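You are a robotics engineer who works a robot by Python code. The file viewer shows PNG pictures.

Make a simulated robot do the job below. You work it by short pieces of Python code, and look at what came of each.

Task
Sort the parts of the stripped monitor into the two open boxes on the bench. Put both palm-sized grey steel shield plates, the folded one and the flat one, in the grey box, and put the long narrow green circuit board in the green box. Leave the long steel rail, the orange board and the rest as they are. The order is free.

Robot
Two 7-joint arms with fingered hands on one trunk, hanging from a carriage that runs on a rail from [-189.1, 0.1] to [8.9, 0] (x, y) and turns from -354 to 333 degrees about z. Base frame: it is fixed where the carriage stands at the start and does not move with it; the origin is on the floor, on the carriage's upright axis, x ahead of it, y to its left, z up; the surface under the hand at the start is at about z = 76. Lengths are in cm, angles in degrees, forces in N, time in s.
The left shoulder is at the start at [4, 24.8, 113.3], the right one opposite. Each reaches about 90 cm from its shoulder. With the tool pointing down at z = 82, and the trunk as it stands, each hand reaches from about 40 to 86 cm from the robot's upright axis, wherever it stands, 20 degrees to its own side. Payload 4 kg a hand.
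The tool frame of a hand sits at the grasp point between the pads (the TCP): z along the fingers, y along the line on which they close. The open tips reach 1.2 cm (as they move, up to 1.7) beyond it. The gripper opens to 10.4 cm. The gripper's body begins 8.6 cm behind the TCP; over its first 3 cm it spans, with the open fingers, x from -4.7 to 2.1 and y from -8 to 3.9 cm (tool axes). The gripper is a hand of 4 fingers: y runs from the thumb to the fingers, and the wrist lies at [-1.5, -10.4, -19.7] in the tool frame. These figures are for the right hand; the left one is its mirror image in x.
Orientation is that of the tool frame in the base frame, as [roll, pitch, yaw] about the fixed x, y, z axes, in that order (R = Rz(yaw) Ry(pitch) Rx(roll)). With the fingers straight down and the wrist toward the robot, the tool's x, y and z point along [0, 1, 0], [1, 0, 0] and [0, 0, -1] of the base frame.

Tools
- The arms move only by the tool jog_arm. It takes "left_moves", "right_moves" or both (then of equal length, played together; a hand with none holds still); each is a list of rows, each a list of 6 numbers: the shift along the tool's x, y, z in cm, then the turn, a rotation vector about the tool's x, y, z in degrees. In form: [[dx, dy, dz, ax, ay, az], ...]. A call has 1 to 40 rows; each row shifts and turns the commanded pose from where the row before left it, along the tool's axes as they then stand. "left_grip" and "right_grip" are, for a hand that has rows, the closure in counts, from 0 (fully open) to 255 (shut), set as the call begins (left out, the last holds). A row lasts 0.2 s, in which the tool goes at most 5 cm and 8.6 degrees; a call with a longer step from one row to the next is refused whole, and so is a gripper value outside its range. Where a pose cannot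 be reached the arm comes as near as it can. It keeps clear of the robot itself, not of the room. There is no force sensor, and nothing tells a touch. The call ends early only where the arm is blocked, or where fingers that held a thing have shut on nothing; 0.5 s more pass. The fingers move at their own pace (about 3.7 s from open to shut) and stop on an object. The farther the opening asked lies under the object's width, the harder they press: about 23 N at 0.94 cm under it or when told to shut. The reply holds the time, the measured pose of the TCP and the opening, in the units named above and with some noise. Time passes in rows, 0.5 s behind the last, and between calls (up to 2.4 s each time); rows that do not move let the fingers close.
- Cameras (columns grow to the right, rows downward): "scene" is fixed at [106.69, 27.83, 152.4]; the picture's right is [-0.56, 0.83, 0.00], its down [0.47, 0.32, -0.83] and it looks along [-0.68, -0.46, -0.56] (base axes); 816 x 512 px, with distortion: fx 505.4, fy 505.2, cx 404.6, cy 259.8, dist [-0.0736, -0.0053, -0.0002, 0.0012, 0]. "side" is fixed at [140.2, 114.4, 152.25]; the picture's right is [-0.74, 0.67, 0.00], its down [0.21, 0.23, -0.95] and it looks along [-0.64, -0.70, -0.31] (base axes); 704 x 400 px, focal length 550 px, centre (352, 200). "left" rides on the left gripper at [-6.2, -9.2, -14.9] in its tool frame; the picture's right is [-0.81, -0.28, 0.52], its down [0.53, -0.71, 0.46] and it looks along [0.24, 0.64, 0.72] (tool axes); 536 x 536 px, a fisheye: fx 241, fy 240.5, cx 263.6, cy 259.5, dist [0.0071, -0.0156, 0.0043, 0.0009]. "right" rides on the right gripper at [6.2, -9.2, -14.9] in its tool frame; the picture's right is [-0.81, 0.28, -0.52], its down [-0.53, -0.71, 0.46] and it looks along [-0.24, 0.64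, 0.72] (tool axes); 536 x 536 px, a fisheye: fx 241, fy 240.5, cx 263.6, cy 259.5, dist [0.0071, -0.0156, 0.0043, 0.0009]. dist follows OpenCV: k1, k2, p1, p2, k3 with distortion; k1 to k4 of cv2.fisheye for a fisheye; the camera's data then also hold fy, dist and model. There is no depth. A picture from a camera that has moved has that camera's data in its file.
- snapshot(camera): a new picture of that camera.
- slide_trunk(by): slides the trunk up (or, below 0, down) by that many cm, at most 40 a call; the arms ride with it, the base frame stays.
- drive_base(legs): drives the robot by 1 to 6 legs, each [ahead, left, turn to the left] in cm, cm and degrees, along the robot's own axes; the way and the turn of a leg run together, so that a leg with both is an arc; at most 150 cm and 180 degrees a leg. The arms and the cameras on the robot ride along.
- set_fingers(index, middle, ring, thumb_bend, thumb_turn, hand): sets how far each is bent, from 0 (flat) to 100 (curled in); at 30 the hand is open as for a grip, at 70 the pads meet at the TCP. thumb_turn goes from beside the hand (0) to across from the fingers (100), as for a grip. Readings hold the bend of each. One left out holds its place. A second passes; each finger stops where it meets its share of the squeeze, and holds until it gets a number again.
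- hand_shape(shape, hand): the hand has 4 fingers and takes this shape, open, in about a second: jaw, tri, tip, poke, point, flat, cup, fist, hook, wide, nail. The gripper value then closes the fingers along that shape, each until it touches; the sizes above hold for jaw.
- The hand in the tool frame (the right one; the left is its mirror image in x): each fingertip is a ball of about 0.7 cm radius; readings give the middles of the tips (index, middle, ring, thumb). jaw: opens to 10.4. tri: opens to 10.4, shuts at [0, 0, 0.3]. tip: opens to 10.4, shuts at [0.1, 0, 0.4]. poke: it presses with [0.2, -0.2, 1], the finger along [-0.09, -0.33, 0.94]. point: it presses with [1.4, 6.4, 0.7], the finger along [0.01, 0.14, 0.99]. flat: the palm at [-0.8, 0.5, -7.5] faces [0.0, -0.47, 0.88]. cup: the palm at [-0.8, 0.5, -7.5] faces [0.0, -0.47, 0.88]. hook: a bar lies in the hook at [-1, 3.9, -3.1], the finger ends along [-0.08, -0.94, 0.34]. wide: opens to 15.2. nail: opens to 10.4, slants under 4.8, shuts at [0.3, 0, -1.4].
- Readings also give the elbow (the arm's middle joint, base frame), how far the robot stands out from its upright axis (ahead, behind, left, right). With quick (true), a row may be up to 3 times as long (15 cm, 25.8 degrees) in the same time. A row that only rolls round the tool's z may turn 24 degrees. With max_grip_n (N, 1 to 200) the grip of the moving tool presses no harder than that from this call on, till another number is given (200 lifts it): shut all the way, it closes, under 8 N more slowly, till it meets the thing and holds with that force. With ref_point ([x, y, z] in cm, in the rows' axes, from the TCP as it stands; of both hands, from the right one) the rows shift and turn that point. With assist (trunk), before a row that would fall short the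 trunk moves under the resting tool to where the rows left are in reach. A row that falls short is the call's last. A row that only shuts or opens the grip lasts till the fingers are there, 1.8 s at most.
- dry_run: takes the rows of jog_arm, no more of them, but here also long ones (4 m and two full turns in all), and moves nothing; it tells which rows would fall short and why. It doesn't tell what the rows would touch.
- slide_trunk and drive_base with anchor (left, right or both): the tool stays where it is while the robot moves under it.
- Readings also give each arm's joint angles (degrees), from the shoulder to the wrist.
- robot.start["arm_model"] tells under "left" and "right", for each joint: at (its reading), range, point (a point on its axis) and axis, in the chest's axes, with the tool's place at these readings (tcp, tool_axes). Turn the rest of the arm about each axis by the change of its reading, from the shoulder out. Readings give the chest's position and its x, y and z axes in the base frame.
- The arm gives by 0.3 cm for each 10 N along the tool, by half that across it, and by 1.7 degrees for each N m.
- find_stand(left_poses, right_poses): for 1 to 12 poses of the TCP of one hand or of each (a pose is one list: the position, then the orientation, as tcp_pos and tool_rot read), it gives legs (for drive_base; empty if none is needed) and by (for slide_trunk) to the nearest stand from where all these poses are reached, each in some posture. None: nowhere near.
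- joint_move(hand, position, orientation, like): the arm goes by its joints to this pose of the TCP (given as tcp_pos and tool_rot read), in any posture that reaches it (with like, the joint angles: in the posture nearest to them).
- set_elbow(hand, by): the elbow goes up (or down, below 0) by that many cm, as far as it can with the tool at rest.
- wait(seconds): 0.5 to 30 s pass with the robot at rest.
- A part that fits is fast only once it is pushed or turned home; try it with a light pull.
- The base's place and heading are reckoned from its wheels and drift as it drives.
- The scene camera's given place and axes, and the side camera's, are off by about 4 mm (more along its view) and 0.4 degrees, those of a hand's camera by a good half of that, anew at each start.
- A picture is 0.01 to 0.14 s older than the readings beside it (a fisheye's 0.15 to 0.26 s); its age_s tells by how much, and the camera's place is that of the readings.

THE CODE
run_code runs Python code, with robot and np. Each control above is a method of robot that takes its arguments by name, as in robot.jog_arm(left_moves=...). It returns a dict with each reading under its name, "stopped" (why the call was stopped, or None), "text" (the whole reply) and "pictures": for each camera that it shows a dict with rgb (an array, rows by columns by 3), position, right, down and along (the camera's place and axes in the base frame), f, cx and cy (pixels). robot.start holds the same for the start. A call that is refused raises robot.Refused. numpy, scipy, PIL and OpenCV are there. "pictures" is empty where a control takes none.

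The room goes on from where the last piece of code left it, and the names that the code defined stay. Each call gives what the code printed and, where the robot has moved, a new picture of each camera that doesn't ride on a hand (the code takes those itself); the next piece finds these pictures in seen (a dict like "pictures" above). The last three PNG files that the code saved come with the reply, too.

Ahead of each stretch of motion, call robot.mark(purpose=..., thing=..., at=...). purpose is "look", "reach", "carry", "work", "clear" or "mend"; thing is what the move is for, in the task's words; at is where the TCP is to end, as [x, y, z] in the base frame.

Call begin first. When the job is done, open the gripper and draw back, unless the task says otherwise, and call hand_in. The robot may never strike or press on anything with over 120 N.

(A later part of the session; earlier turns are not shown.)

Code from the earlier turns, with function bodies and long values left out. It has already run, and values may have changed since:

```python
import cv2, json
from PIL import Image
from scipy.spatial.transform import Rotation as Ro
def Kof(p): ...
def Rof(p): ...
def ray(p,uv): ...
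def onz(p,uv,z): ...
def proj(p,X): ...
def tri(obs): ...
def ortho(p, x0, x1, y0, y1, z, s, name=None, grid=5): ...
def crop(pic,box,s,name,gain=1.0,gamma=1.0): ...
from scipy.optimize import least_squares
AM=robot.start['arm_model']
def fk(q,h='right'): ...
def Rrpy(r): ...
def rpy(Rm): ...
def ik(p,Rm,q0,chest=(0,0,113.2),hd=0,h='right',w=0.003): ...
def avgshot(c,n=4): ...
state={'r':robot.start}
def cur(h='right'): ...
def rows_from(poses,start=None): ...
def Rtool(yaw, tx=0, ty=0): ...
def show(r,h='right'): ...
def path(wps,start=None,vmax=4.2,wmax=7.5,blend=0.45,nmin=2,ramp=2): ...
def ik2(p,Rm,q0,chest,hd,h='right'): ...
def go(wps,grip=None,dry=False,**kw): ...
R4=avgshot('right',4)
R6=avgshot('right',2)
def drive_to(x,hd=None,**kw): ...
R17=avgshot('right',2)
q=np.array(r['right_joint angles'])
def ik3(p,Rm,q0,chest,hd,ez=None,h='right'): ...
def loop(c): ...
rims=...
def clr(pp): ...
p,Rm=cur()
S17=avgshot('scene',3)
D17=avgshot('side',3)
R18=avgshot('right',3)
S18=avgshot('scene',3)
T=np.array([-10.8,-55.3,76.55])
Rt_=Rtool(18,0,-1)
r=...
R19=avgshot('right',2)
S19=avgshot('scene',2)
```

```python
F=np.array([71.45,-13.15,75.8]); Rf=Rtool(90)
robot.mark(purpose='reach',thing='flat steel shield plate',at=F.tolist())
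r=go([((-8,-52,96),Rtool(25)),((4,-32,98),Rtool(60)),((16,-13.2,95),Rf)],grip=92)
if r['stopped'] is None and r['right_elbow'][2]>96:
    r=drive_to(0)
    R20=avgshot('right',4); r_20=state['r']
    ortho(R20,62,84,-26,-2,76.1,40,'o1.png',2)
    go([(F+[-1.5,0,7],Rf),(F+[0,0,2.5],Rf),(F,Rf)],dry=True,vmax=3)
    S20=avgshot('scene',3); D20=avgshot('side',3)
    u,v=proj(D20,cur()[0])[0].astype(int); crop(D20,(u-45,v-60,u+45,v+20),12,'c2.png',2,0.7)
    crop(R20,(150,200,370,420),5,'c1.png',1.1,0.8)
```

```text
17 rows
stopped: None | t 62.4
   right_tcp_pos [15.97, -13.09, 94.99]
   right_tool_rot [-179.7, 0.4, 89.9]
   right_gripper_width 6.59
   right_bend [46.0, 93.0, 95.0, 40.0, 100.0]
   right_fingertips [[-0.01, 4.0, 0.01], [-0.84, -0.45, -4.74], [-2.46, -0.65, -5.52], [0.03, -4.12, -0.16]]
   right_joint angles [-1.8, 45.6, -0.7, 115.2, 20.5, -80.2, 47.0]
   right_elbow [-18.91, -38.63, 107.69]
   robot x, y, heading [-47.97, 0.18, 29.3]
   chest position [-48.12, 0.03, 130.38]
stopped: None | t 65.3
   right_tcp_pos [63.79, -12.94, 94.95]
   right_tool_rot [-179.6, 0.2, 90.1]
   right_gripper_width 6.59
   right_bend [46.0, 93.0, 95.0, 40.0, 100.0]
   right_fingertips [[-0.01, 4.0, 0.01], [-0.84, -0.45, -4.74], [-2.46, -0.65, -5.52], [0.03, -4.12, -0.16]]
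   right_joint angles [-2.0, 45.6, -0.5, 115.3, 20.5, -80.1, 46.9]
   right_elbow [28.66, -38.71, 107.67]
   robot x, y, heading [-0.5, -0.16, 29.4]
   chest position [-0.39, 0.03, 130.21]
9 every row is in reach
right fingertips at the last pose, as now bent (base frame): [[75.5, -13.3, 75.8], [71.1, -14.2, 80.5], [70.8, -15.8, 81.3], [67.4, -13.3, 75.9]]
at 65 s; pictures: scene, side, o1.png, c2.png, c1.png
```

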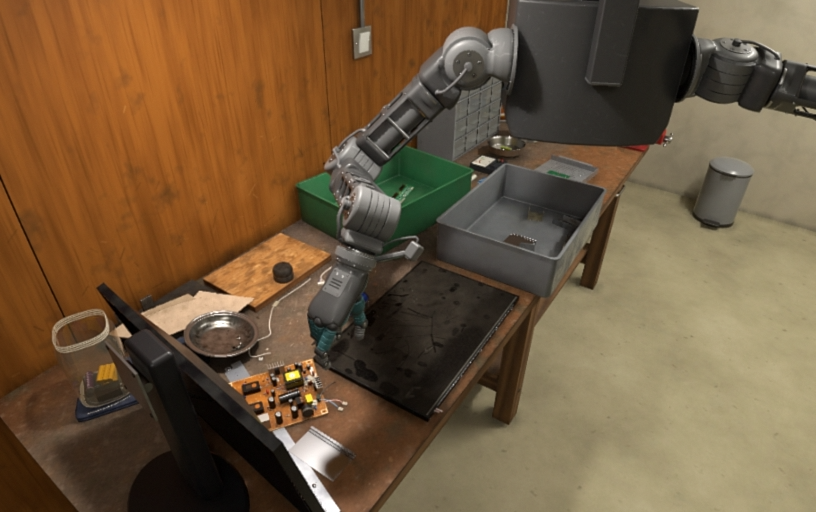

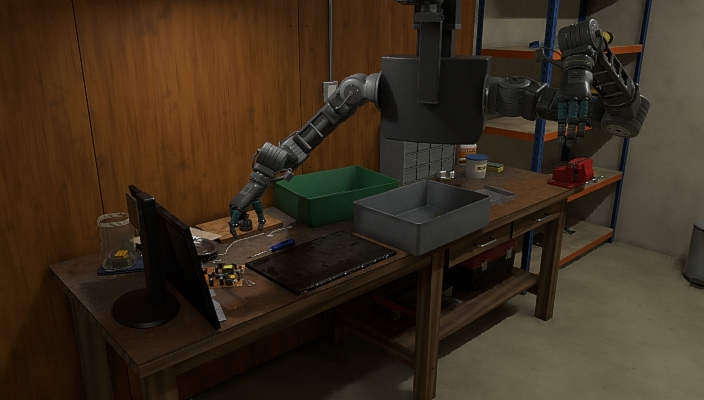

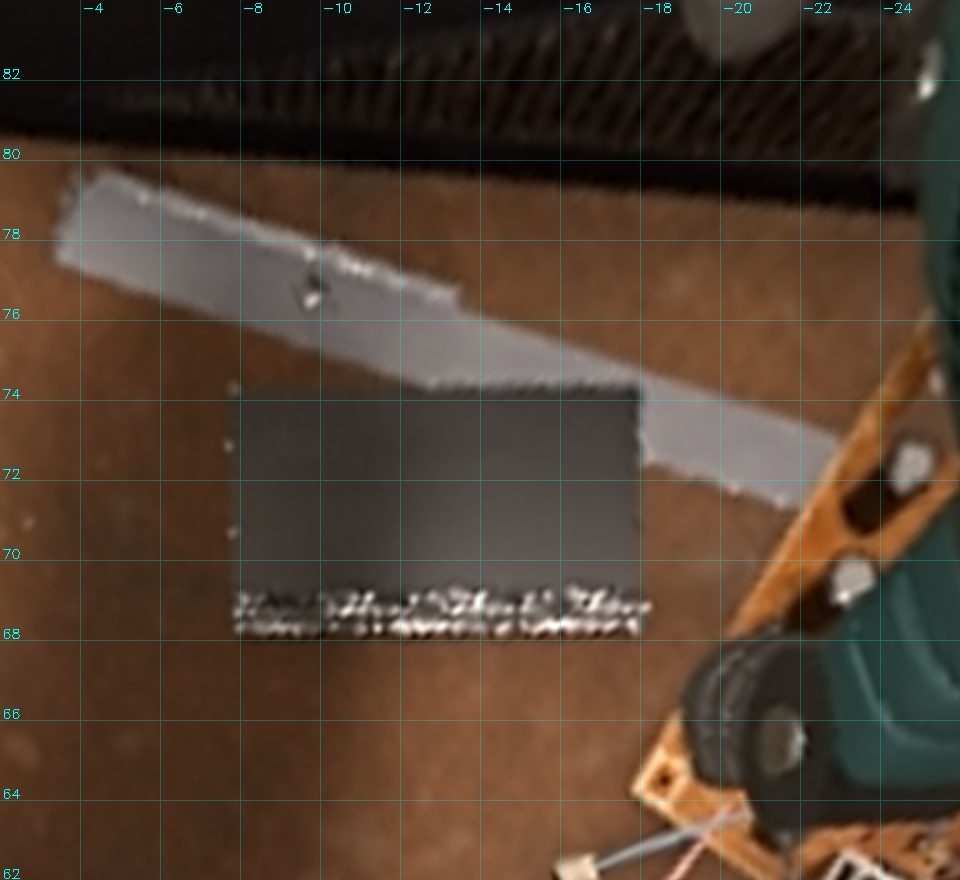

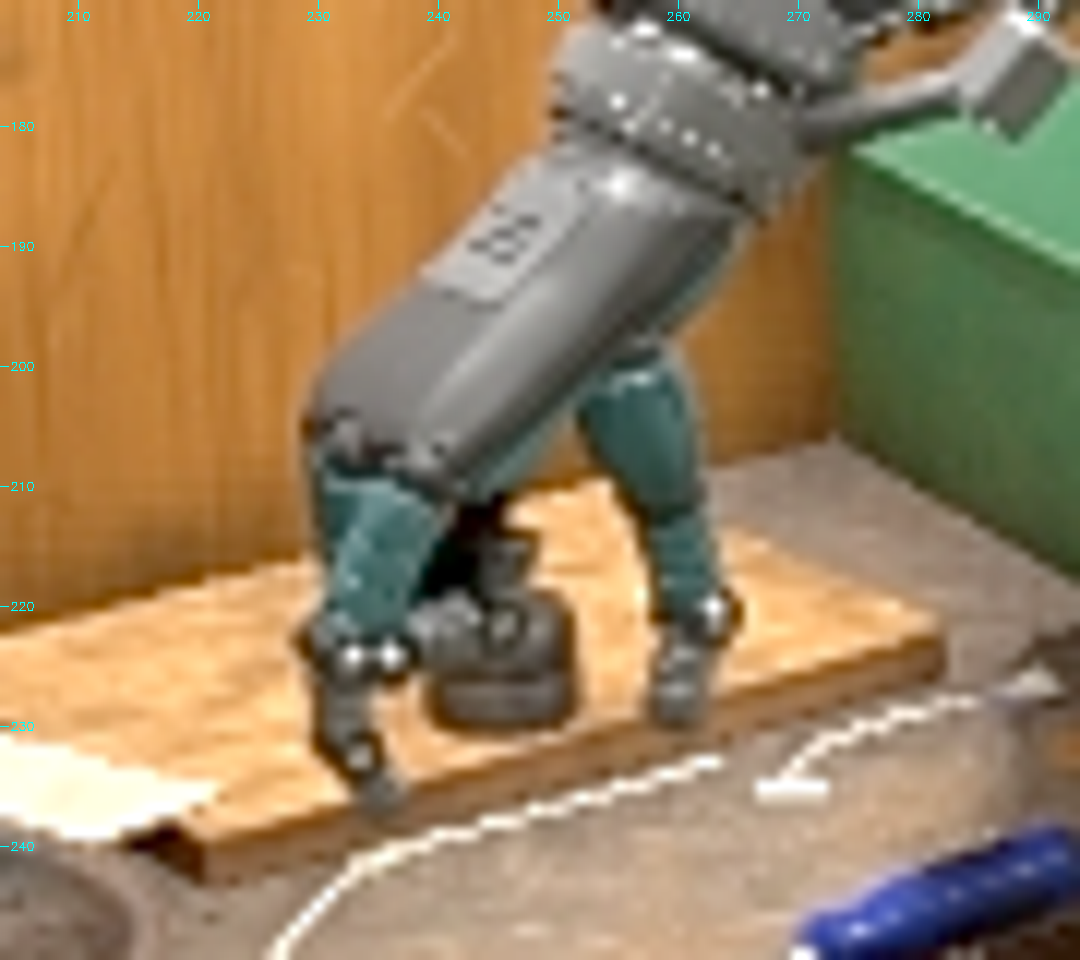

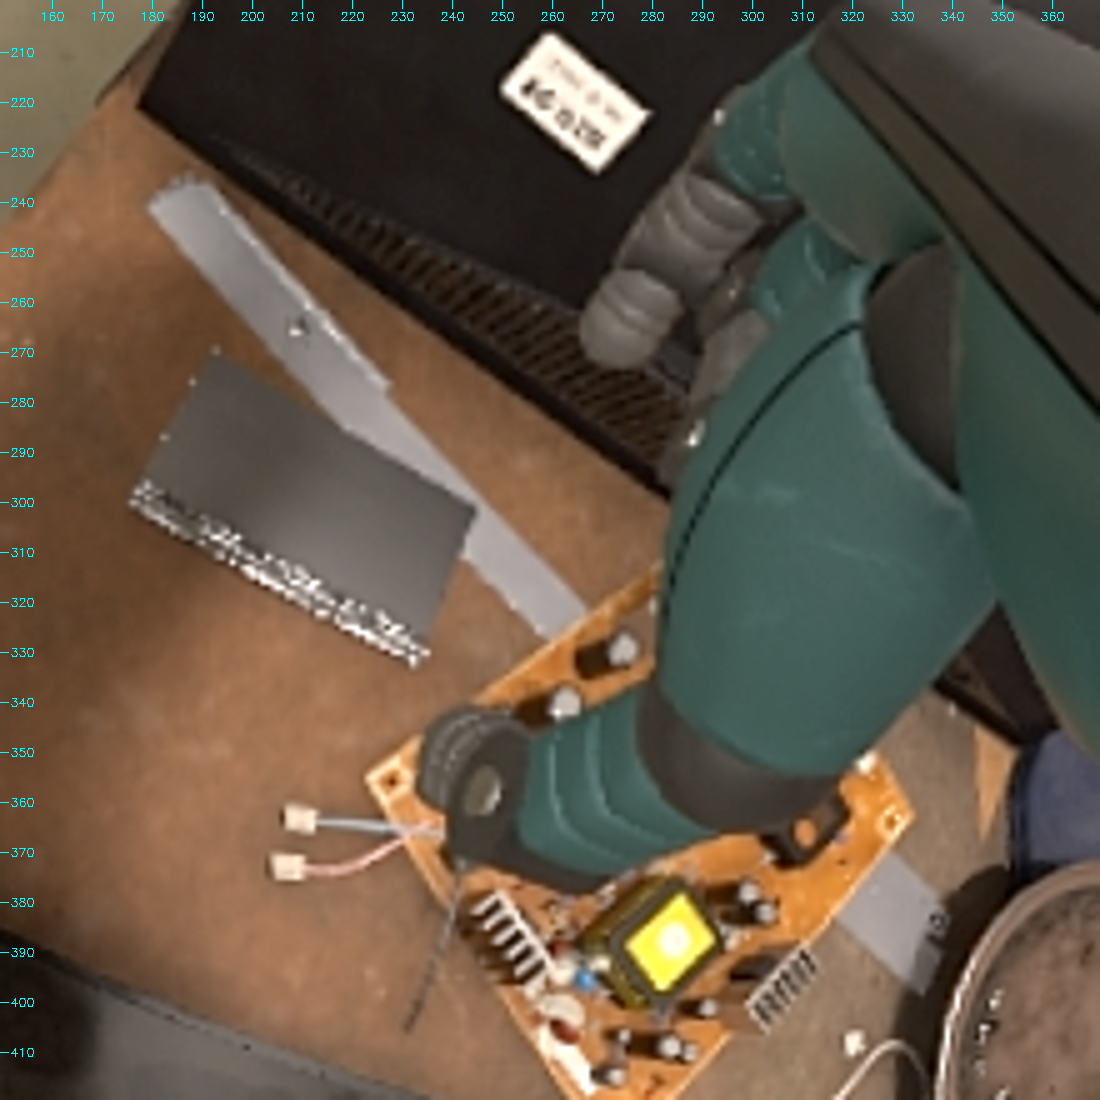

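```python
F=np.array([71.25,-12.95,76.0]); Rf=Rtool(90.3)
r=go([(F+[-1.2,0,7.5],Rf),(F+[0,0,3],Rf)],vmax=3,grip=117)
R21=avgshot('right',5); r_21=state['r']
ortho(R21,64,80,-22,-4,76.1,60,'o1.png',1)
crop(R21,(160,220,330,390),6,'c1.png',1.3,0.75)
a=[]
for pic,box in [(R4,(165,285,205,325)),(R4,(208,202,248,242)),(R6,(160,300,200,340)),(R6,(195,228,235,268))]:
    a.append(cv2.resize(pic['rgb'][box[1]:box[3],box[0]:box[2]],None,fx=13,fy=13,interpolation=cv2.INTER_CUBIC))
Image.fromarray(np.vstack([np.hstack(a[:2]),np.hstack(a[2:])])).save('c2.png')
```

```text
8 rows
stopped: None | t 67.4
   right_tcp_pos [71.39, -13.12, 79.08]
   right_tool_rot [-179.8, 0.0, 90.0]
   right_gripper_width 5.59
   right_bend [53.0, 93.0, 95.0, 38.0, 100.0]
   right_fingertips [[-0.04, 3.5, -0.78], [-0.84, -0.45, -4.74], [-2.46, -0.65, -5.52], [0.02, -3.6, -0.88]]
   right_joint angles [9.0, 35.4, -11.2, 80.5, 12.8, -55.0, 41.4]
   right_elbow [30.62, -31.95, 104.09]
   robot x, y, heading [-0.46, -0.16, 29.4]
   chest position [-0.24, 0.06, 130.23]
at 67 s; pictures: scene, side, o1.png, c1.png, c2.png
```

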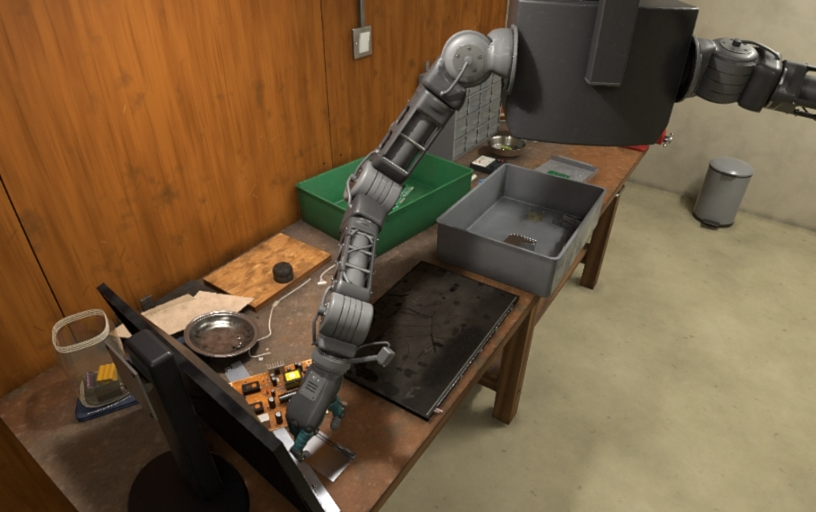

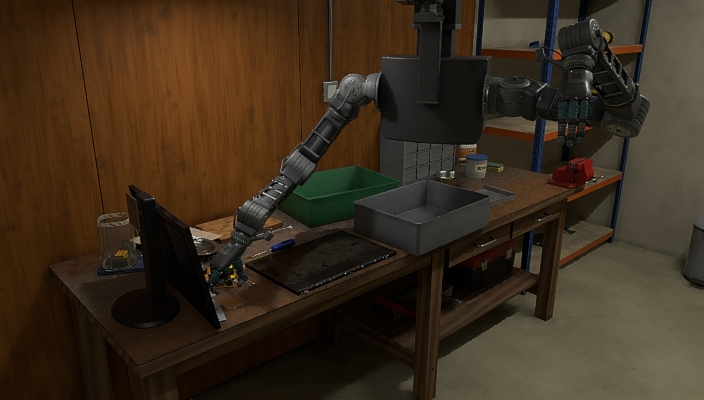

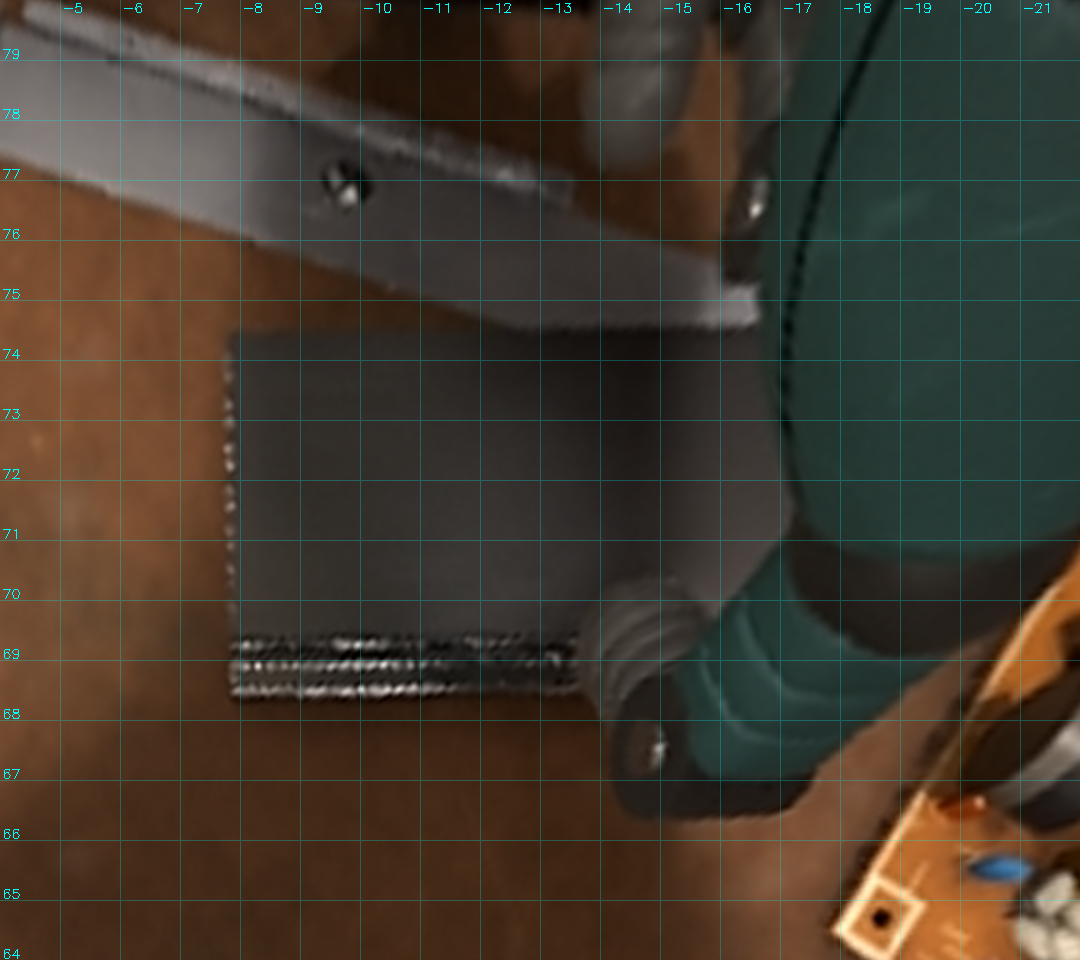

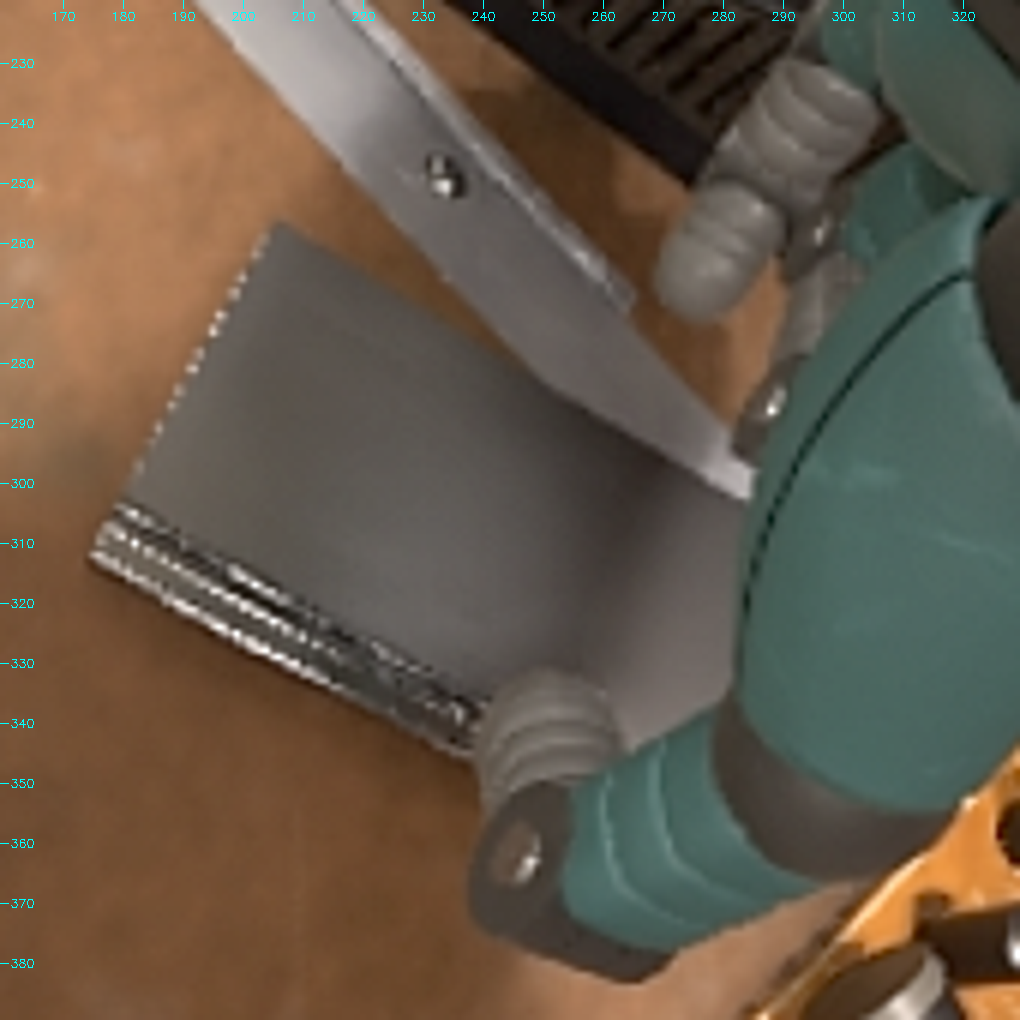

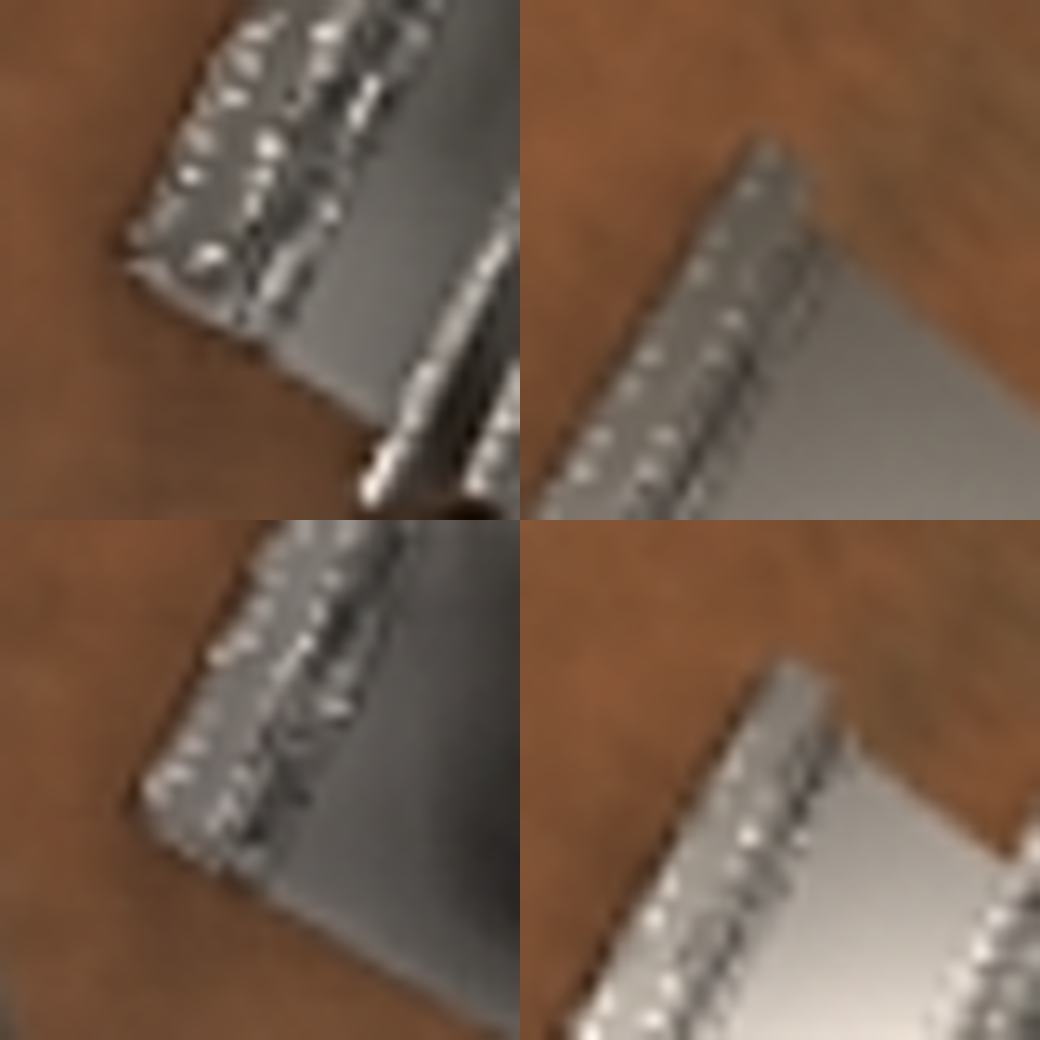

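```python
F=np.array([71.38,-13.0,76.0]); Rf=Rtool(90.2)
robot.mark(purpose='reach',thing='flat steel shield plate',at=F.tolist())
r=go([(F,Rf)],vmax=1.2,ramp=1)
R22=avgshot('right',4); r_22=state['r']
ortho(R22,64,80,-22,-4,76.15,60,'o1.png',1)
crop(R22,(180,200,350,390),6,'c1.png',1.5,0.7)
S22=avgshot('scene',3)
crop(S22,(272,400,372,500),10,'c3.png',1.5,0.7)
```

```text
4 rows
stopped: None | t 68.6
   right_tcp_pos [71.41, -13.02, 76.02]
   right_tool_rot [179.7, 0.2, 90.4]
   right_gripper_width 5.6
   right_bend [53.0, 93.0, 95.0, 38.0, 100.0]
   right_fingertips [[-0.04, 3.5, -0.78], [-0.84, -0.45, -4.74], [-2.46, -0.65, -5.52], [0.02, -3.6, -0.88]]
   right_joint angles [9.9, 33.3, -12.3, 75.3, 10.8, -50.4, 41.4]
   right_elbow [30.75, -31.08, 103.96]
   robot x, y, heading [-0.46, -0.16, 29.4]
   chest position [-0.22, 0.05, 130.24]
at 69 s; pictures: scene, side, o1.png, c1.png, c3.png
```

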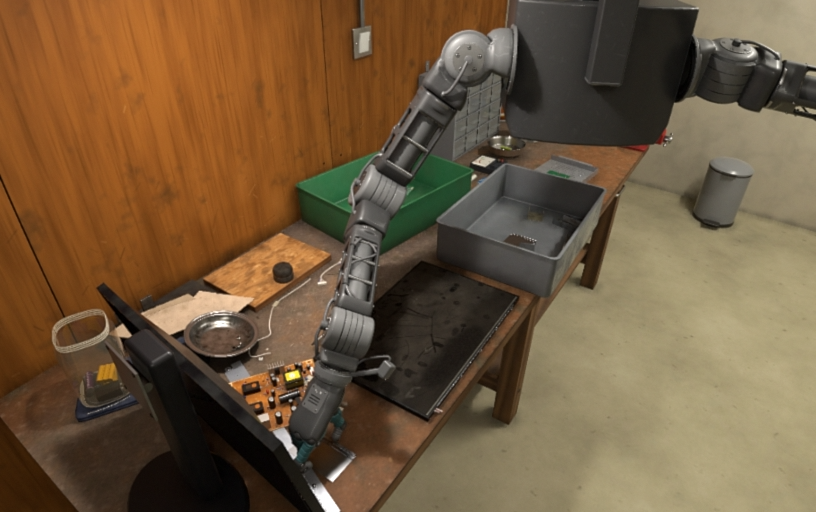

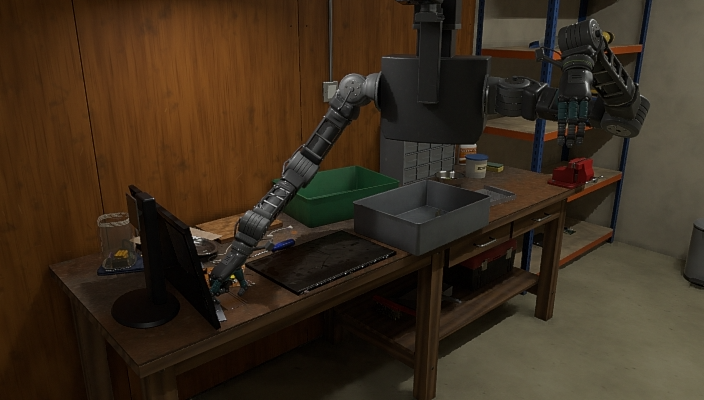

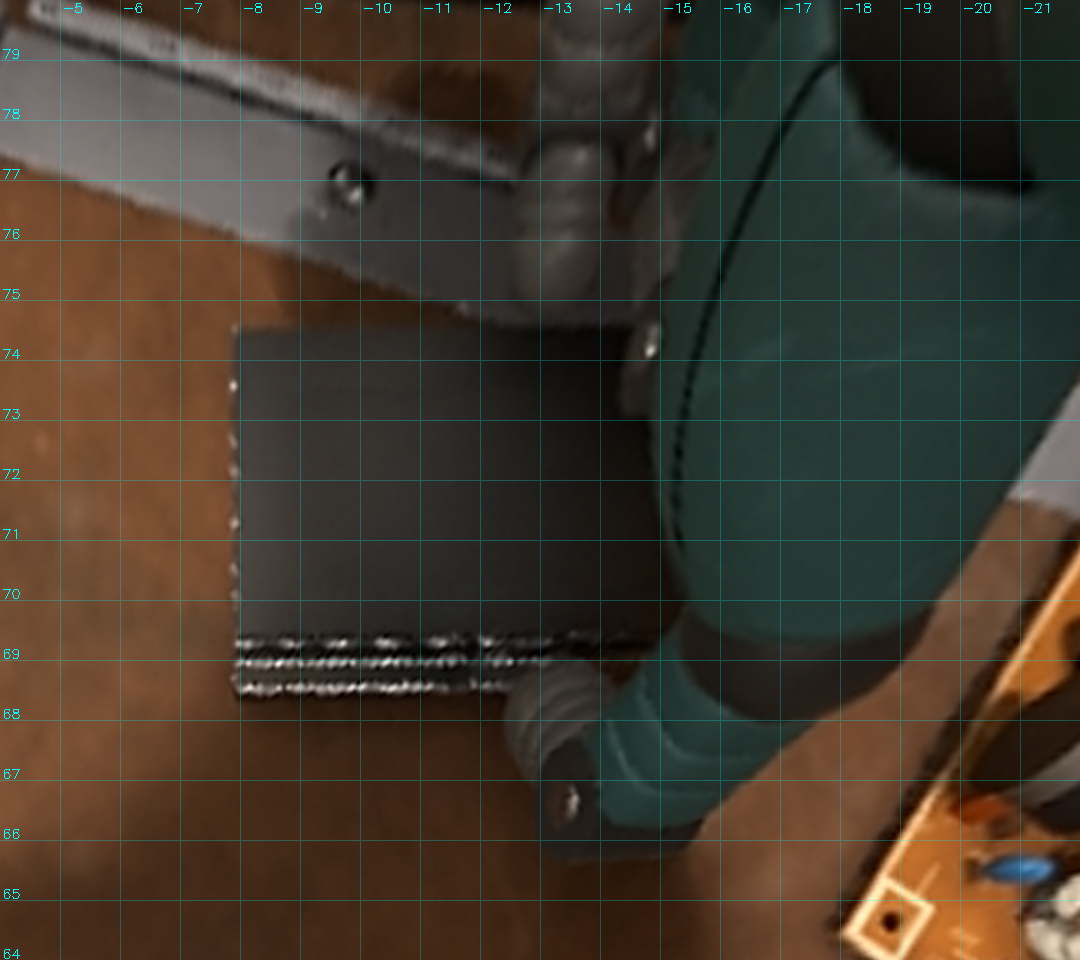

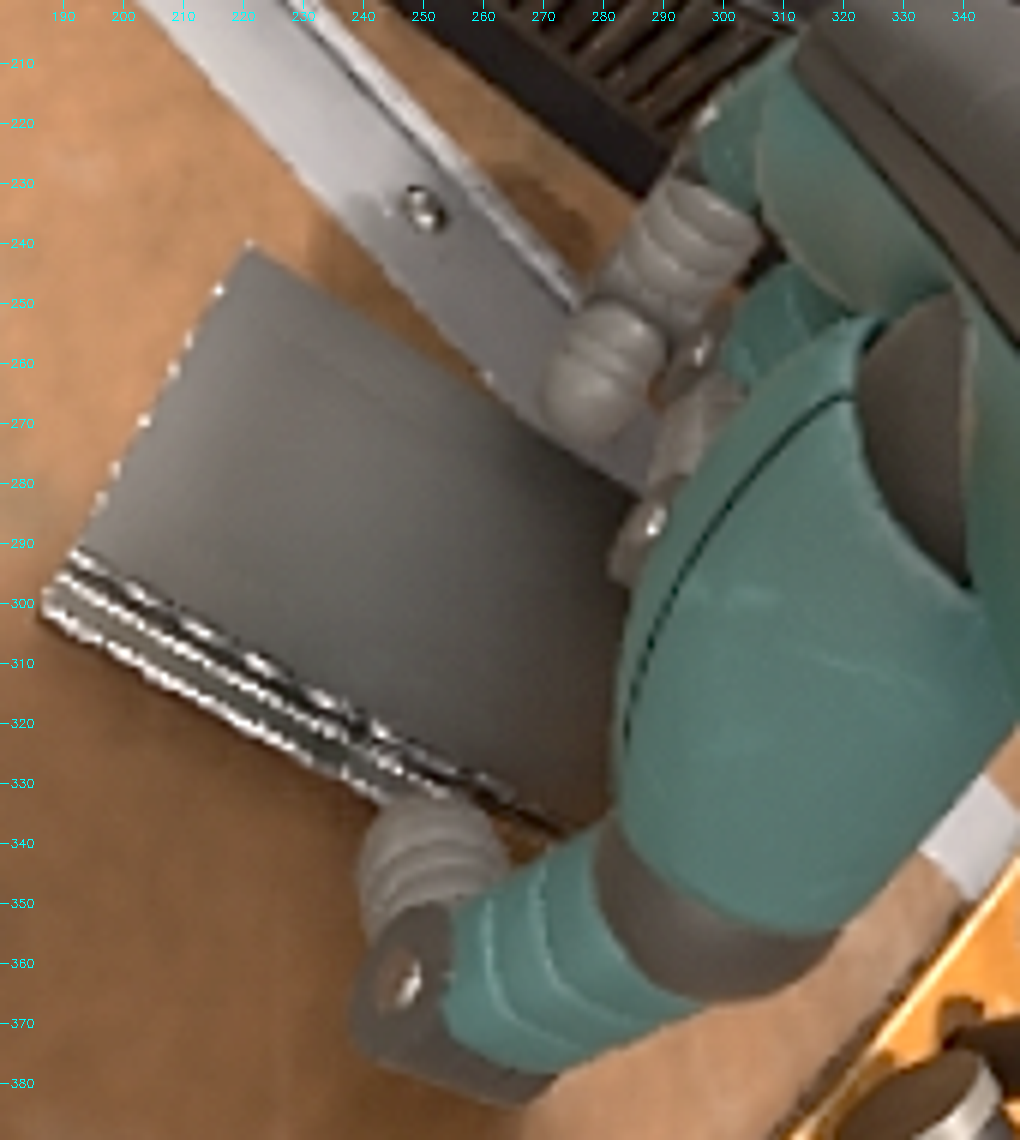

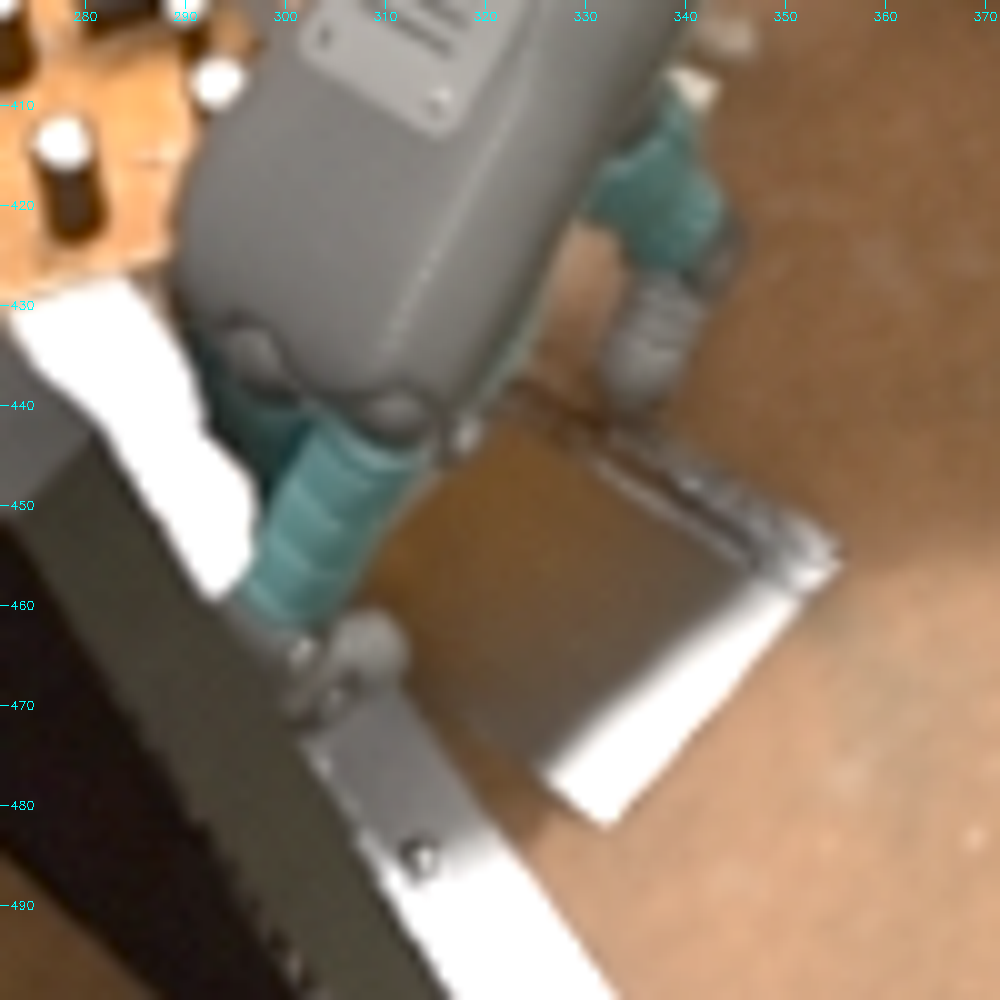

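```python
r=robot.jog_arm(right_moves=[[0,0,0.45,0,0,0]]); show(r)
R23=avgshot('right',3)
ortho(R23,64,80,-22,-4,76.15,60,'o1.png',1)
S23=avgshot('scene',3)
crop(S23,(272,400,372,500),10,'c3.png',1.5,0.7)
```

```text
stopped: None | t 69.1
   right_tcp_pos [71.51, -12.92, 76.12]
   right_tool_rot [179.5, 0.0, 90.4]
   right_gripper_width 5.6
   right_bend [54.0, 93.0, 95.0, 38.0, 100.0]
   right_fingertips [[0.02, 3.39, -0.78], [-0.84, -0.45, -4.74], [-2.46, -0.65, -5.52], [0.02, -3.6, -0.88]]
   right_joint angles [9.9, 33.2, -12.3, 75.1, 10.6, -50.0, 41.5]
   right_elbow [30.51, -30.71, 103.77]
   robot x, y, heading [-0.46, -0.16, 29.4]
   chest position [-0.21, 0.04, 130.25]
at 69 s; pictures: scene, side, o1.png, c3.png
```

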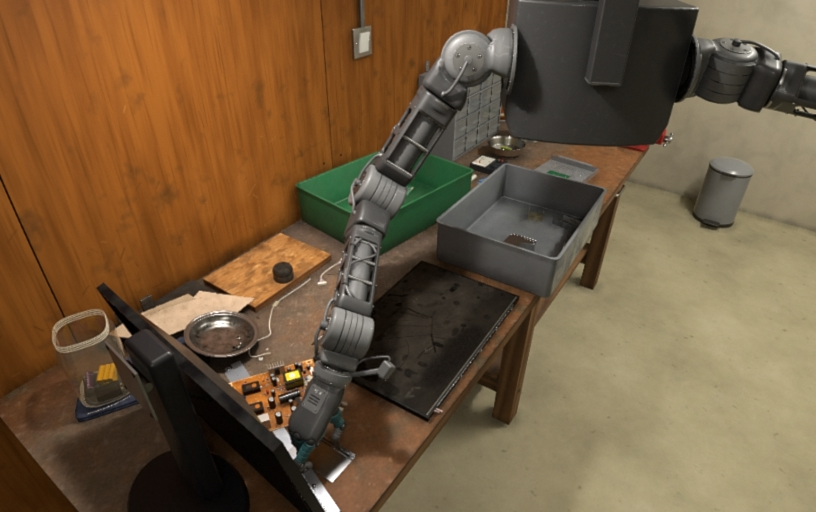

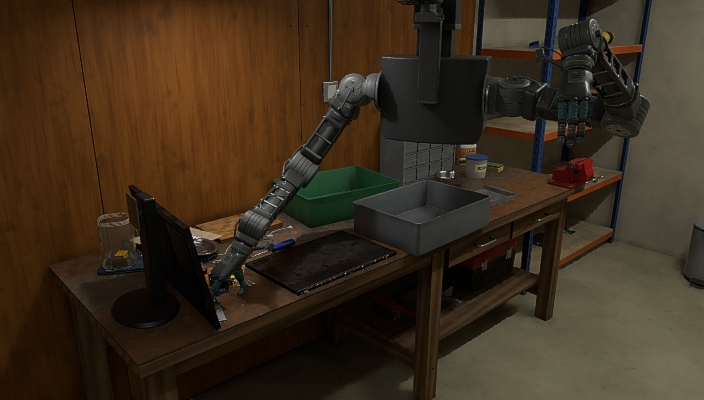

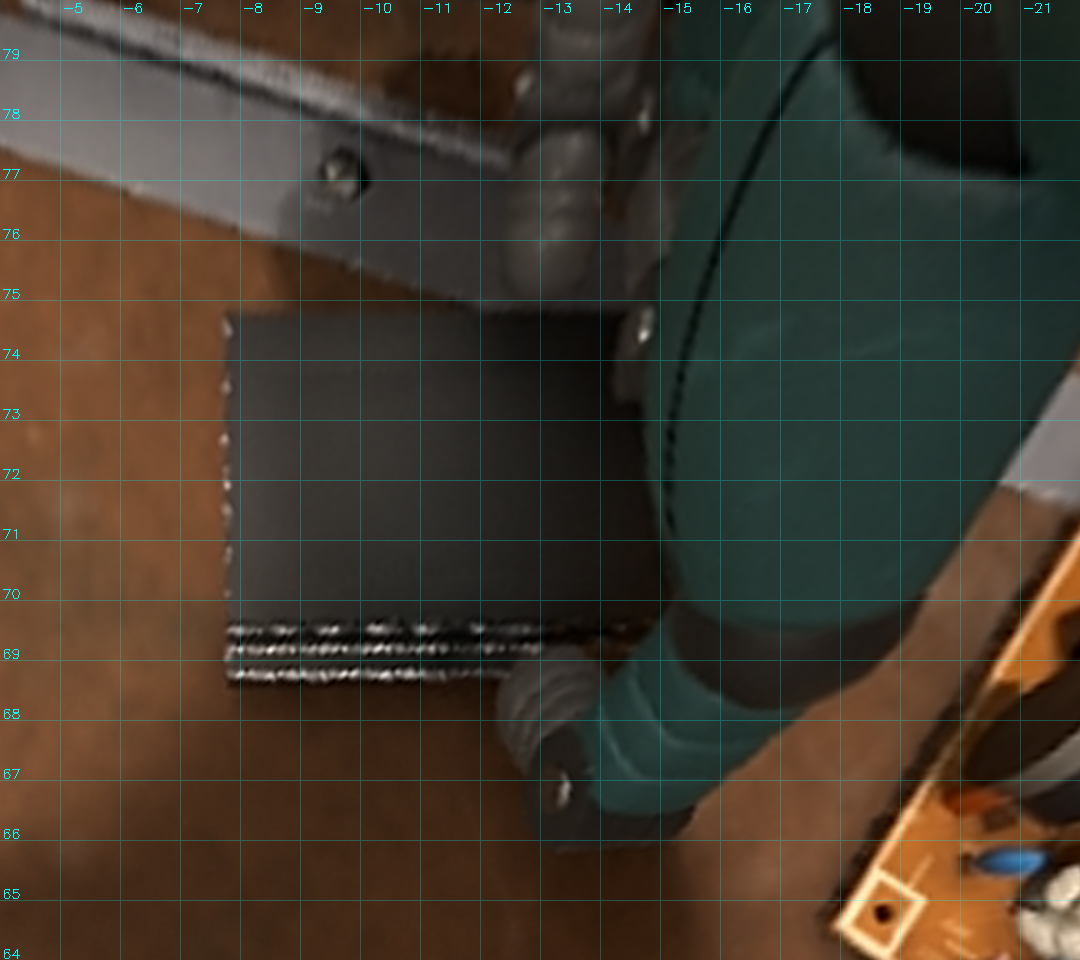

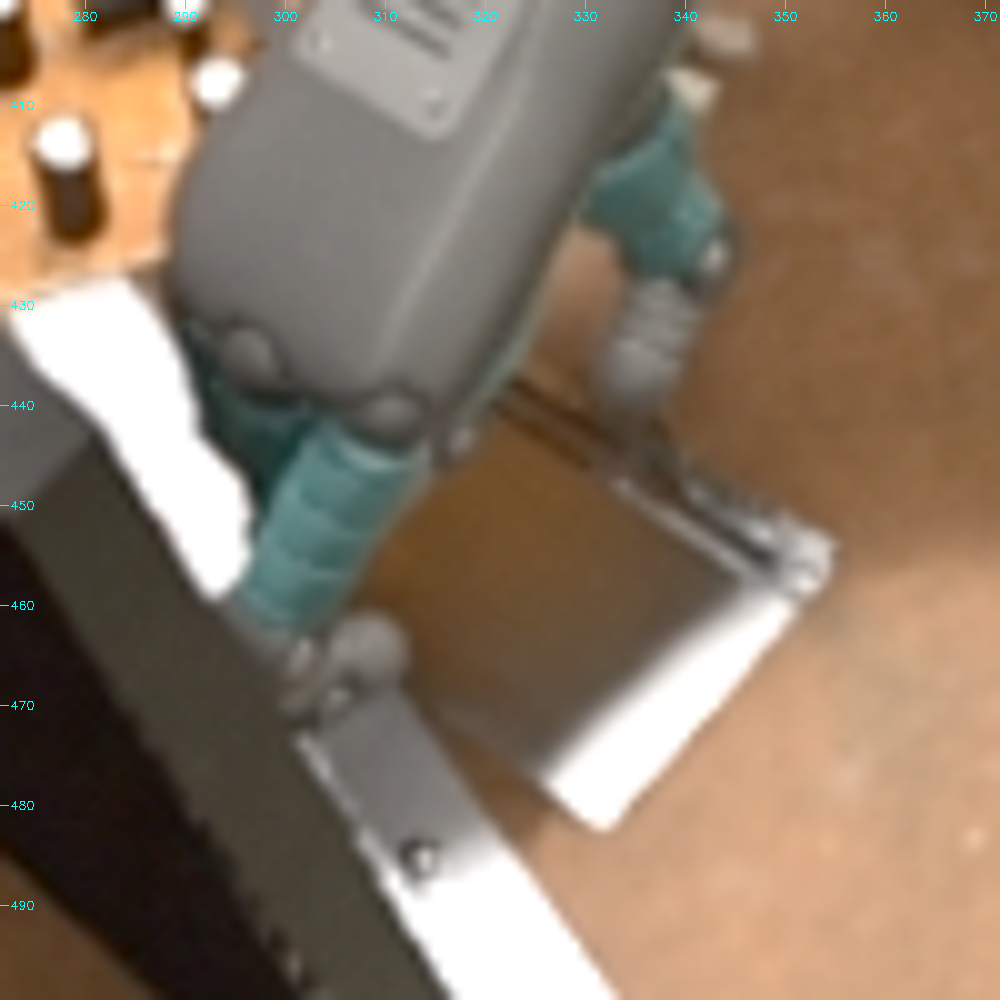

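```python
r=robot.jog_arm(right_moves=[[0]*6]*4,right_grip=255,max_grip_n=7); show(r)
R24=avgshot('right',2)
crop(R24,(180,200,350,390),6,'c1.png',1.5,0.7)
if r['right_gripper_width']>4.5:
    robot.mark(purpose='carry',thing='flat steel shield plate',at=[-19,-18,77])
    r=robot.jog_arm(right_moves=[[0,0,-0.6,0,0,0]]+[[0,0,-0.8,0,0,0]]*3); show(r)
R25=avgshot('right',2)
crop(R25,(180,200,350,390),6,'c2.png',1.5,0.7)
S25=avgshot('scene',3)
crop(S25,(272,400,372,500),10,'c3.png',1.5,0.7)
```

```text
stopped: None | t 70.8
   right_tcp_pos [71.3, -13.0, 75.41]
   right_tool_rot [179.7, 0.2, 90.5]
   right_gripper_width 3.13
   right_bend [71.0, 98.0, 100.0, 50.0, 100.0]
   right_fingertips [[0.25, 2.14, -1.42], [-0.88, -0.27, -5.43], [-2.57, -0.56, -6.27], [0.2, -2.25, -1.59]]
   right_joint angles [10.0, 32.9, -12.5, 74.2, 10.4, -49.5, 41.5]
   right_elbow [30.79, -30.81, 103.84]
   robot x, y, heading [-0.46, -0.16, 29.4]
   chest position [-0.24, 0.06, 130.23]
at 71 s; pictures: scene, side, c1.png, c2.png, c3.png
```

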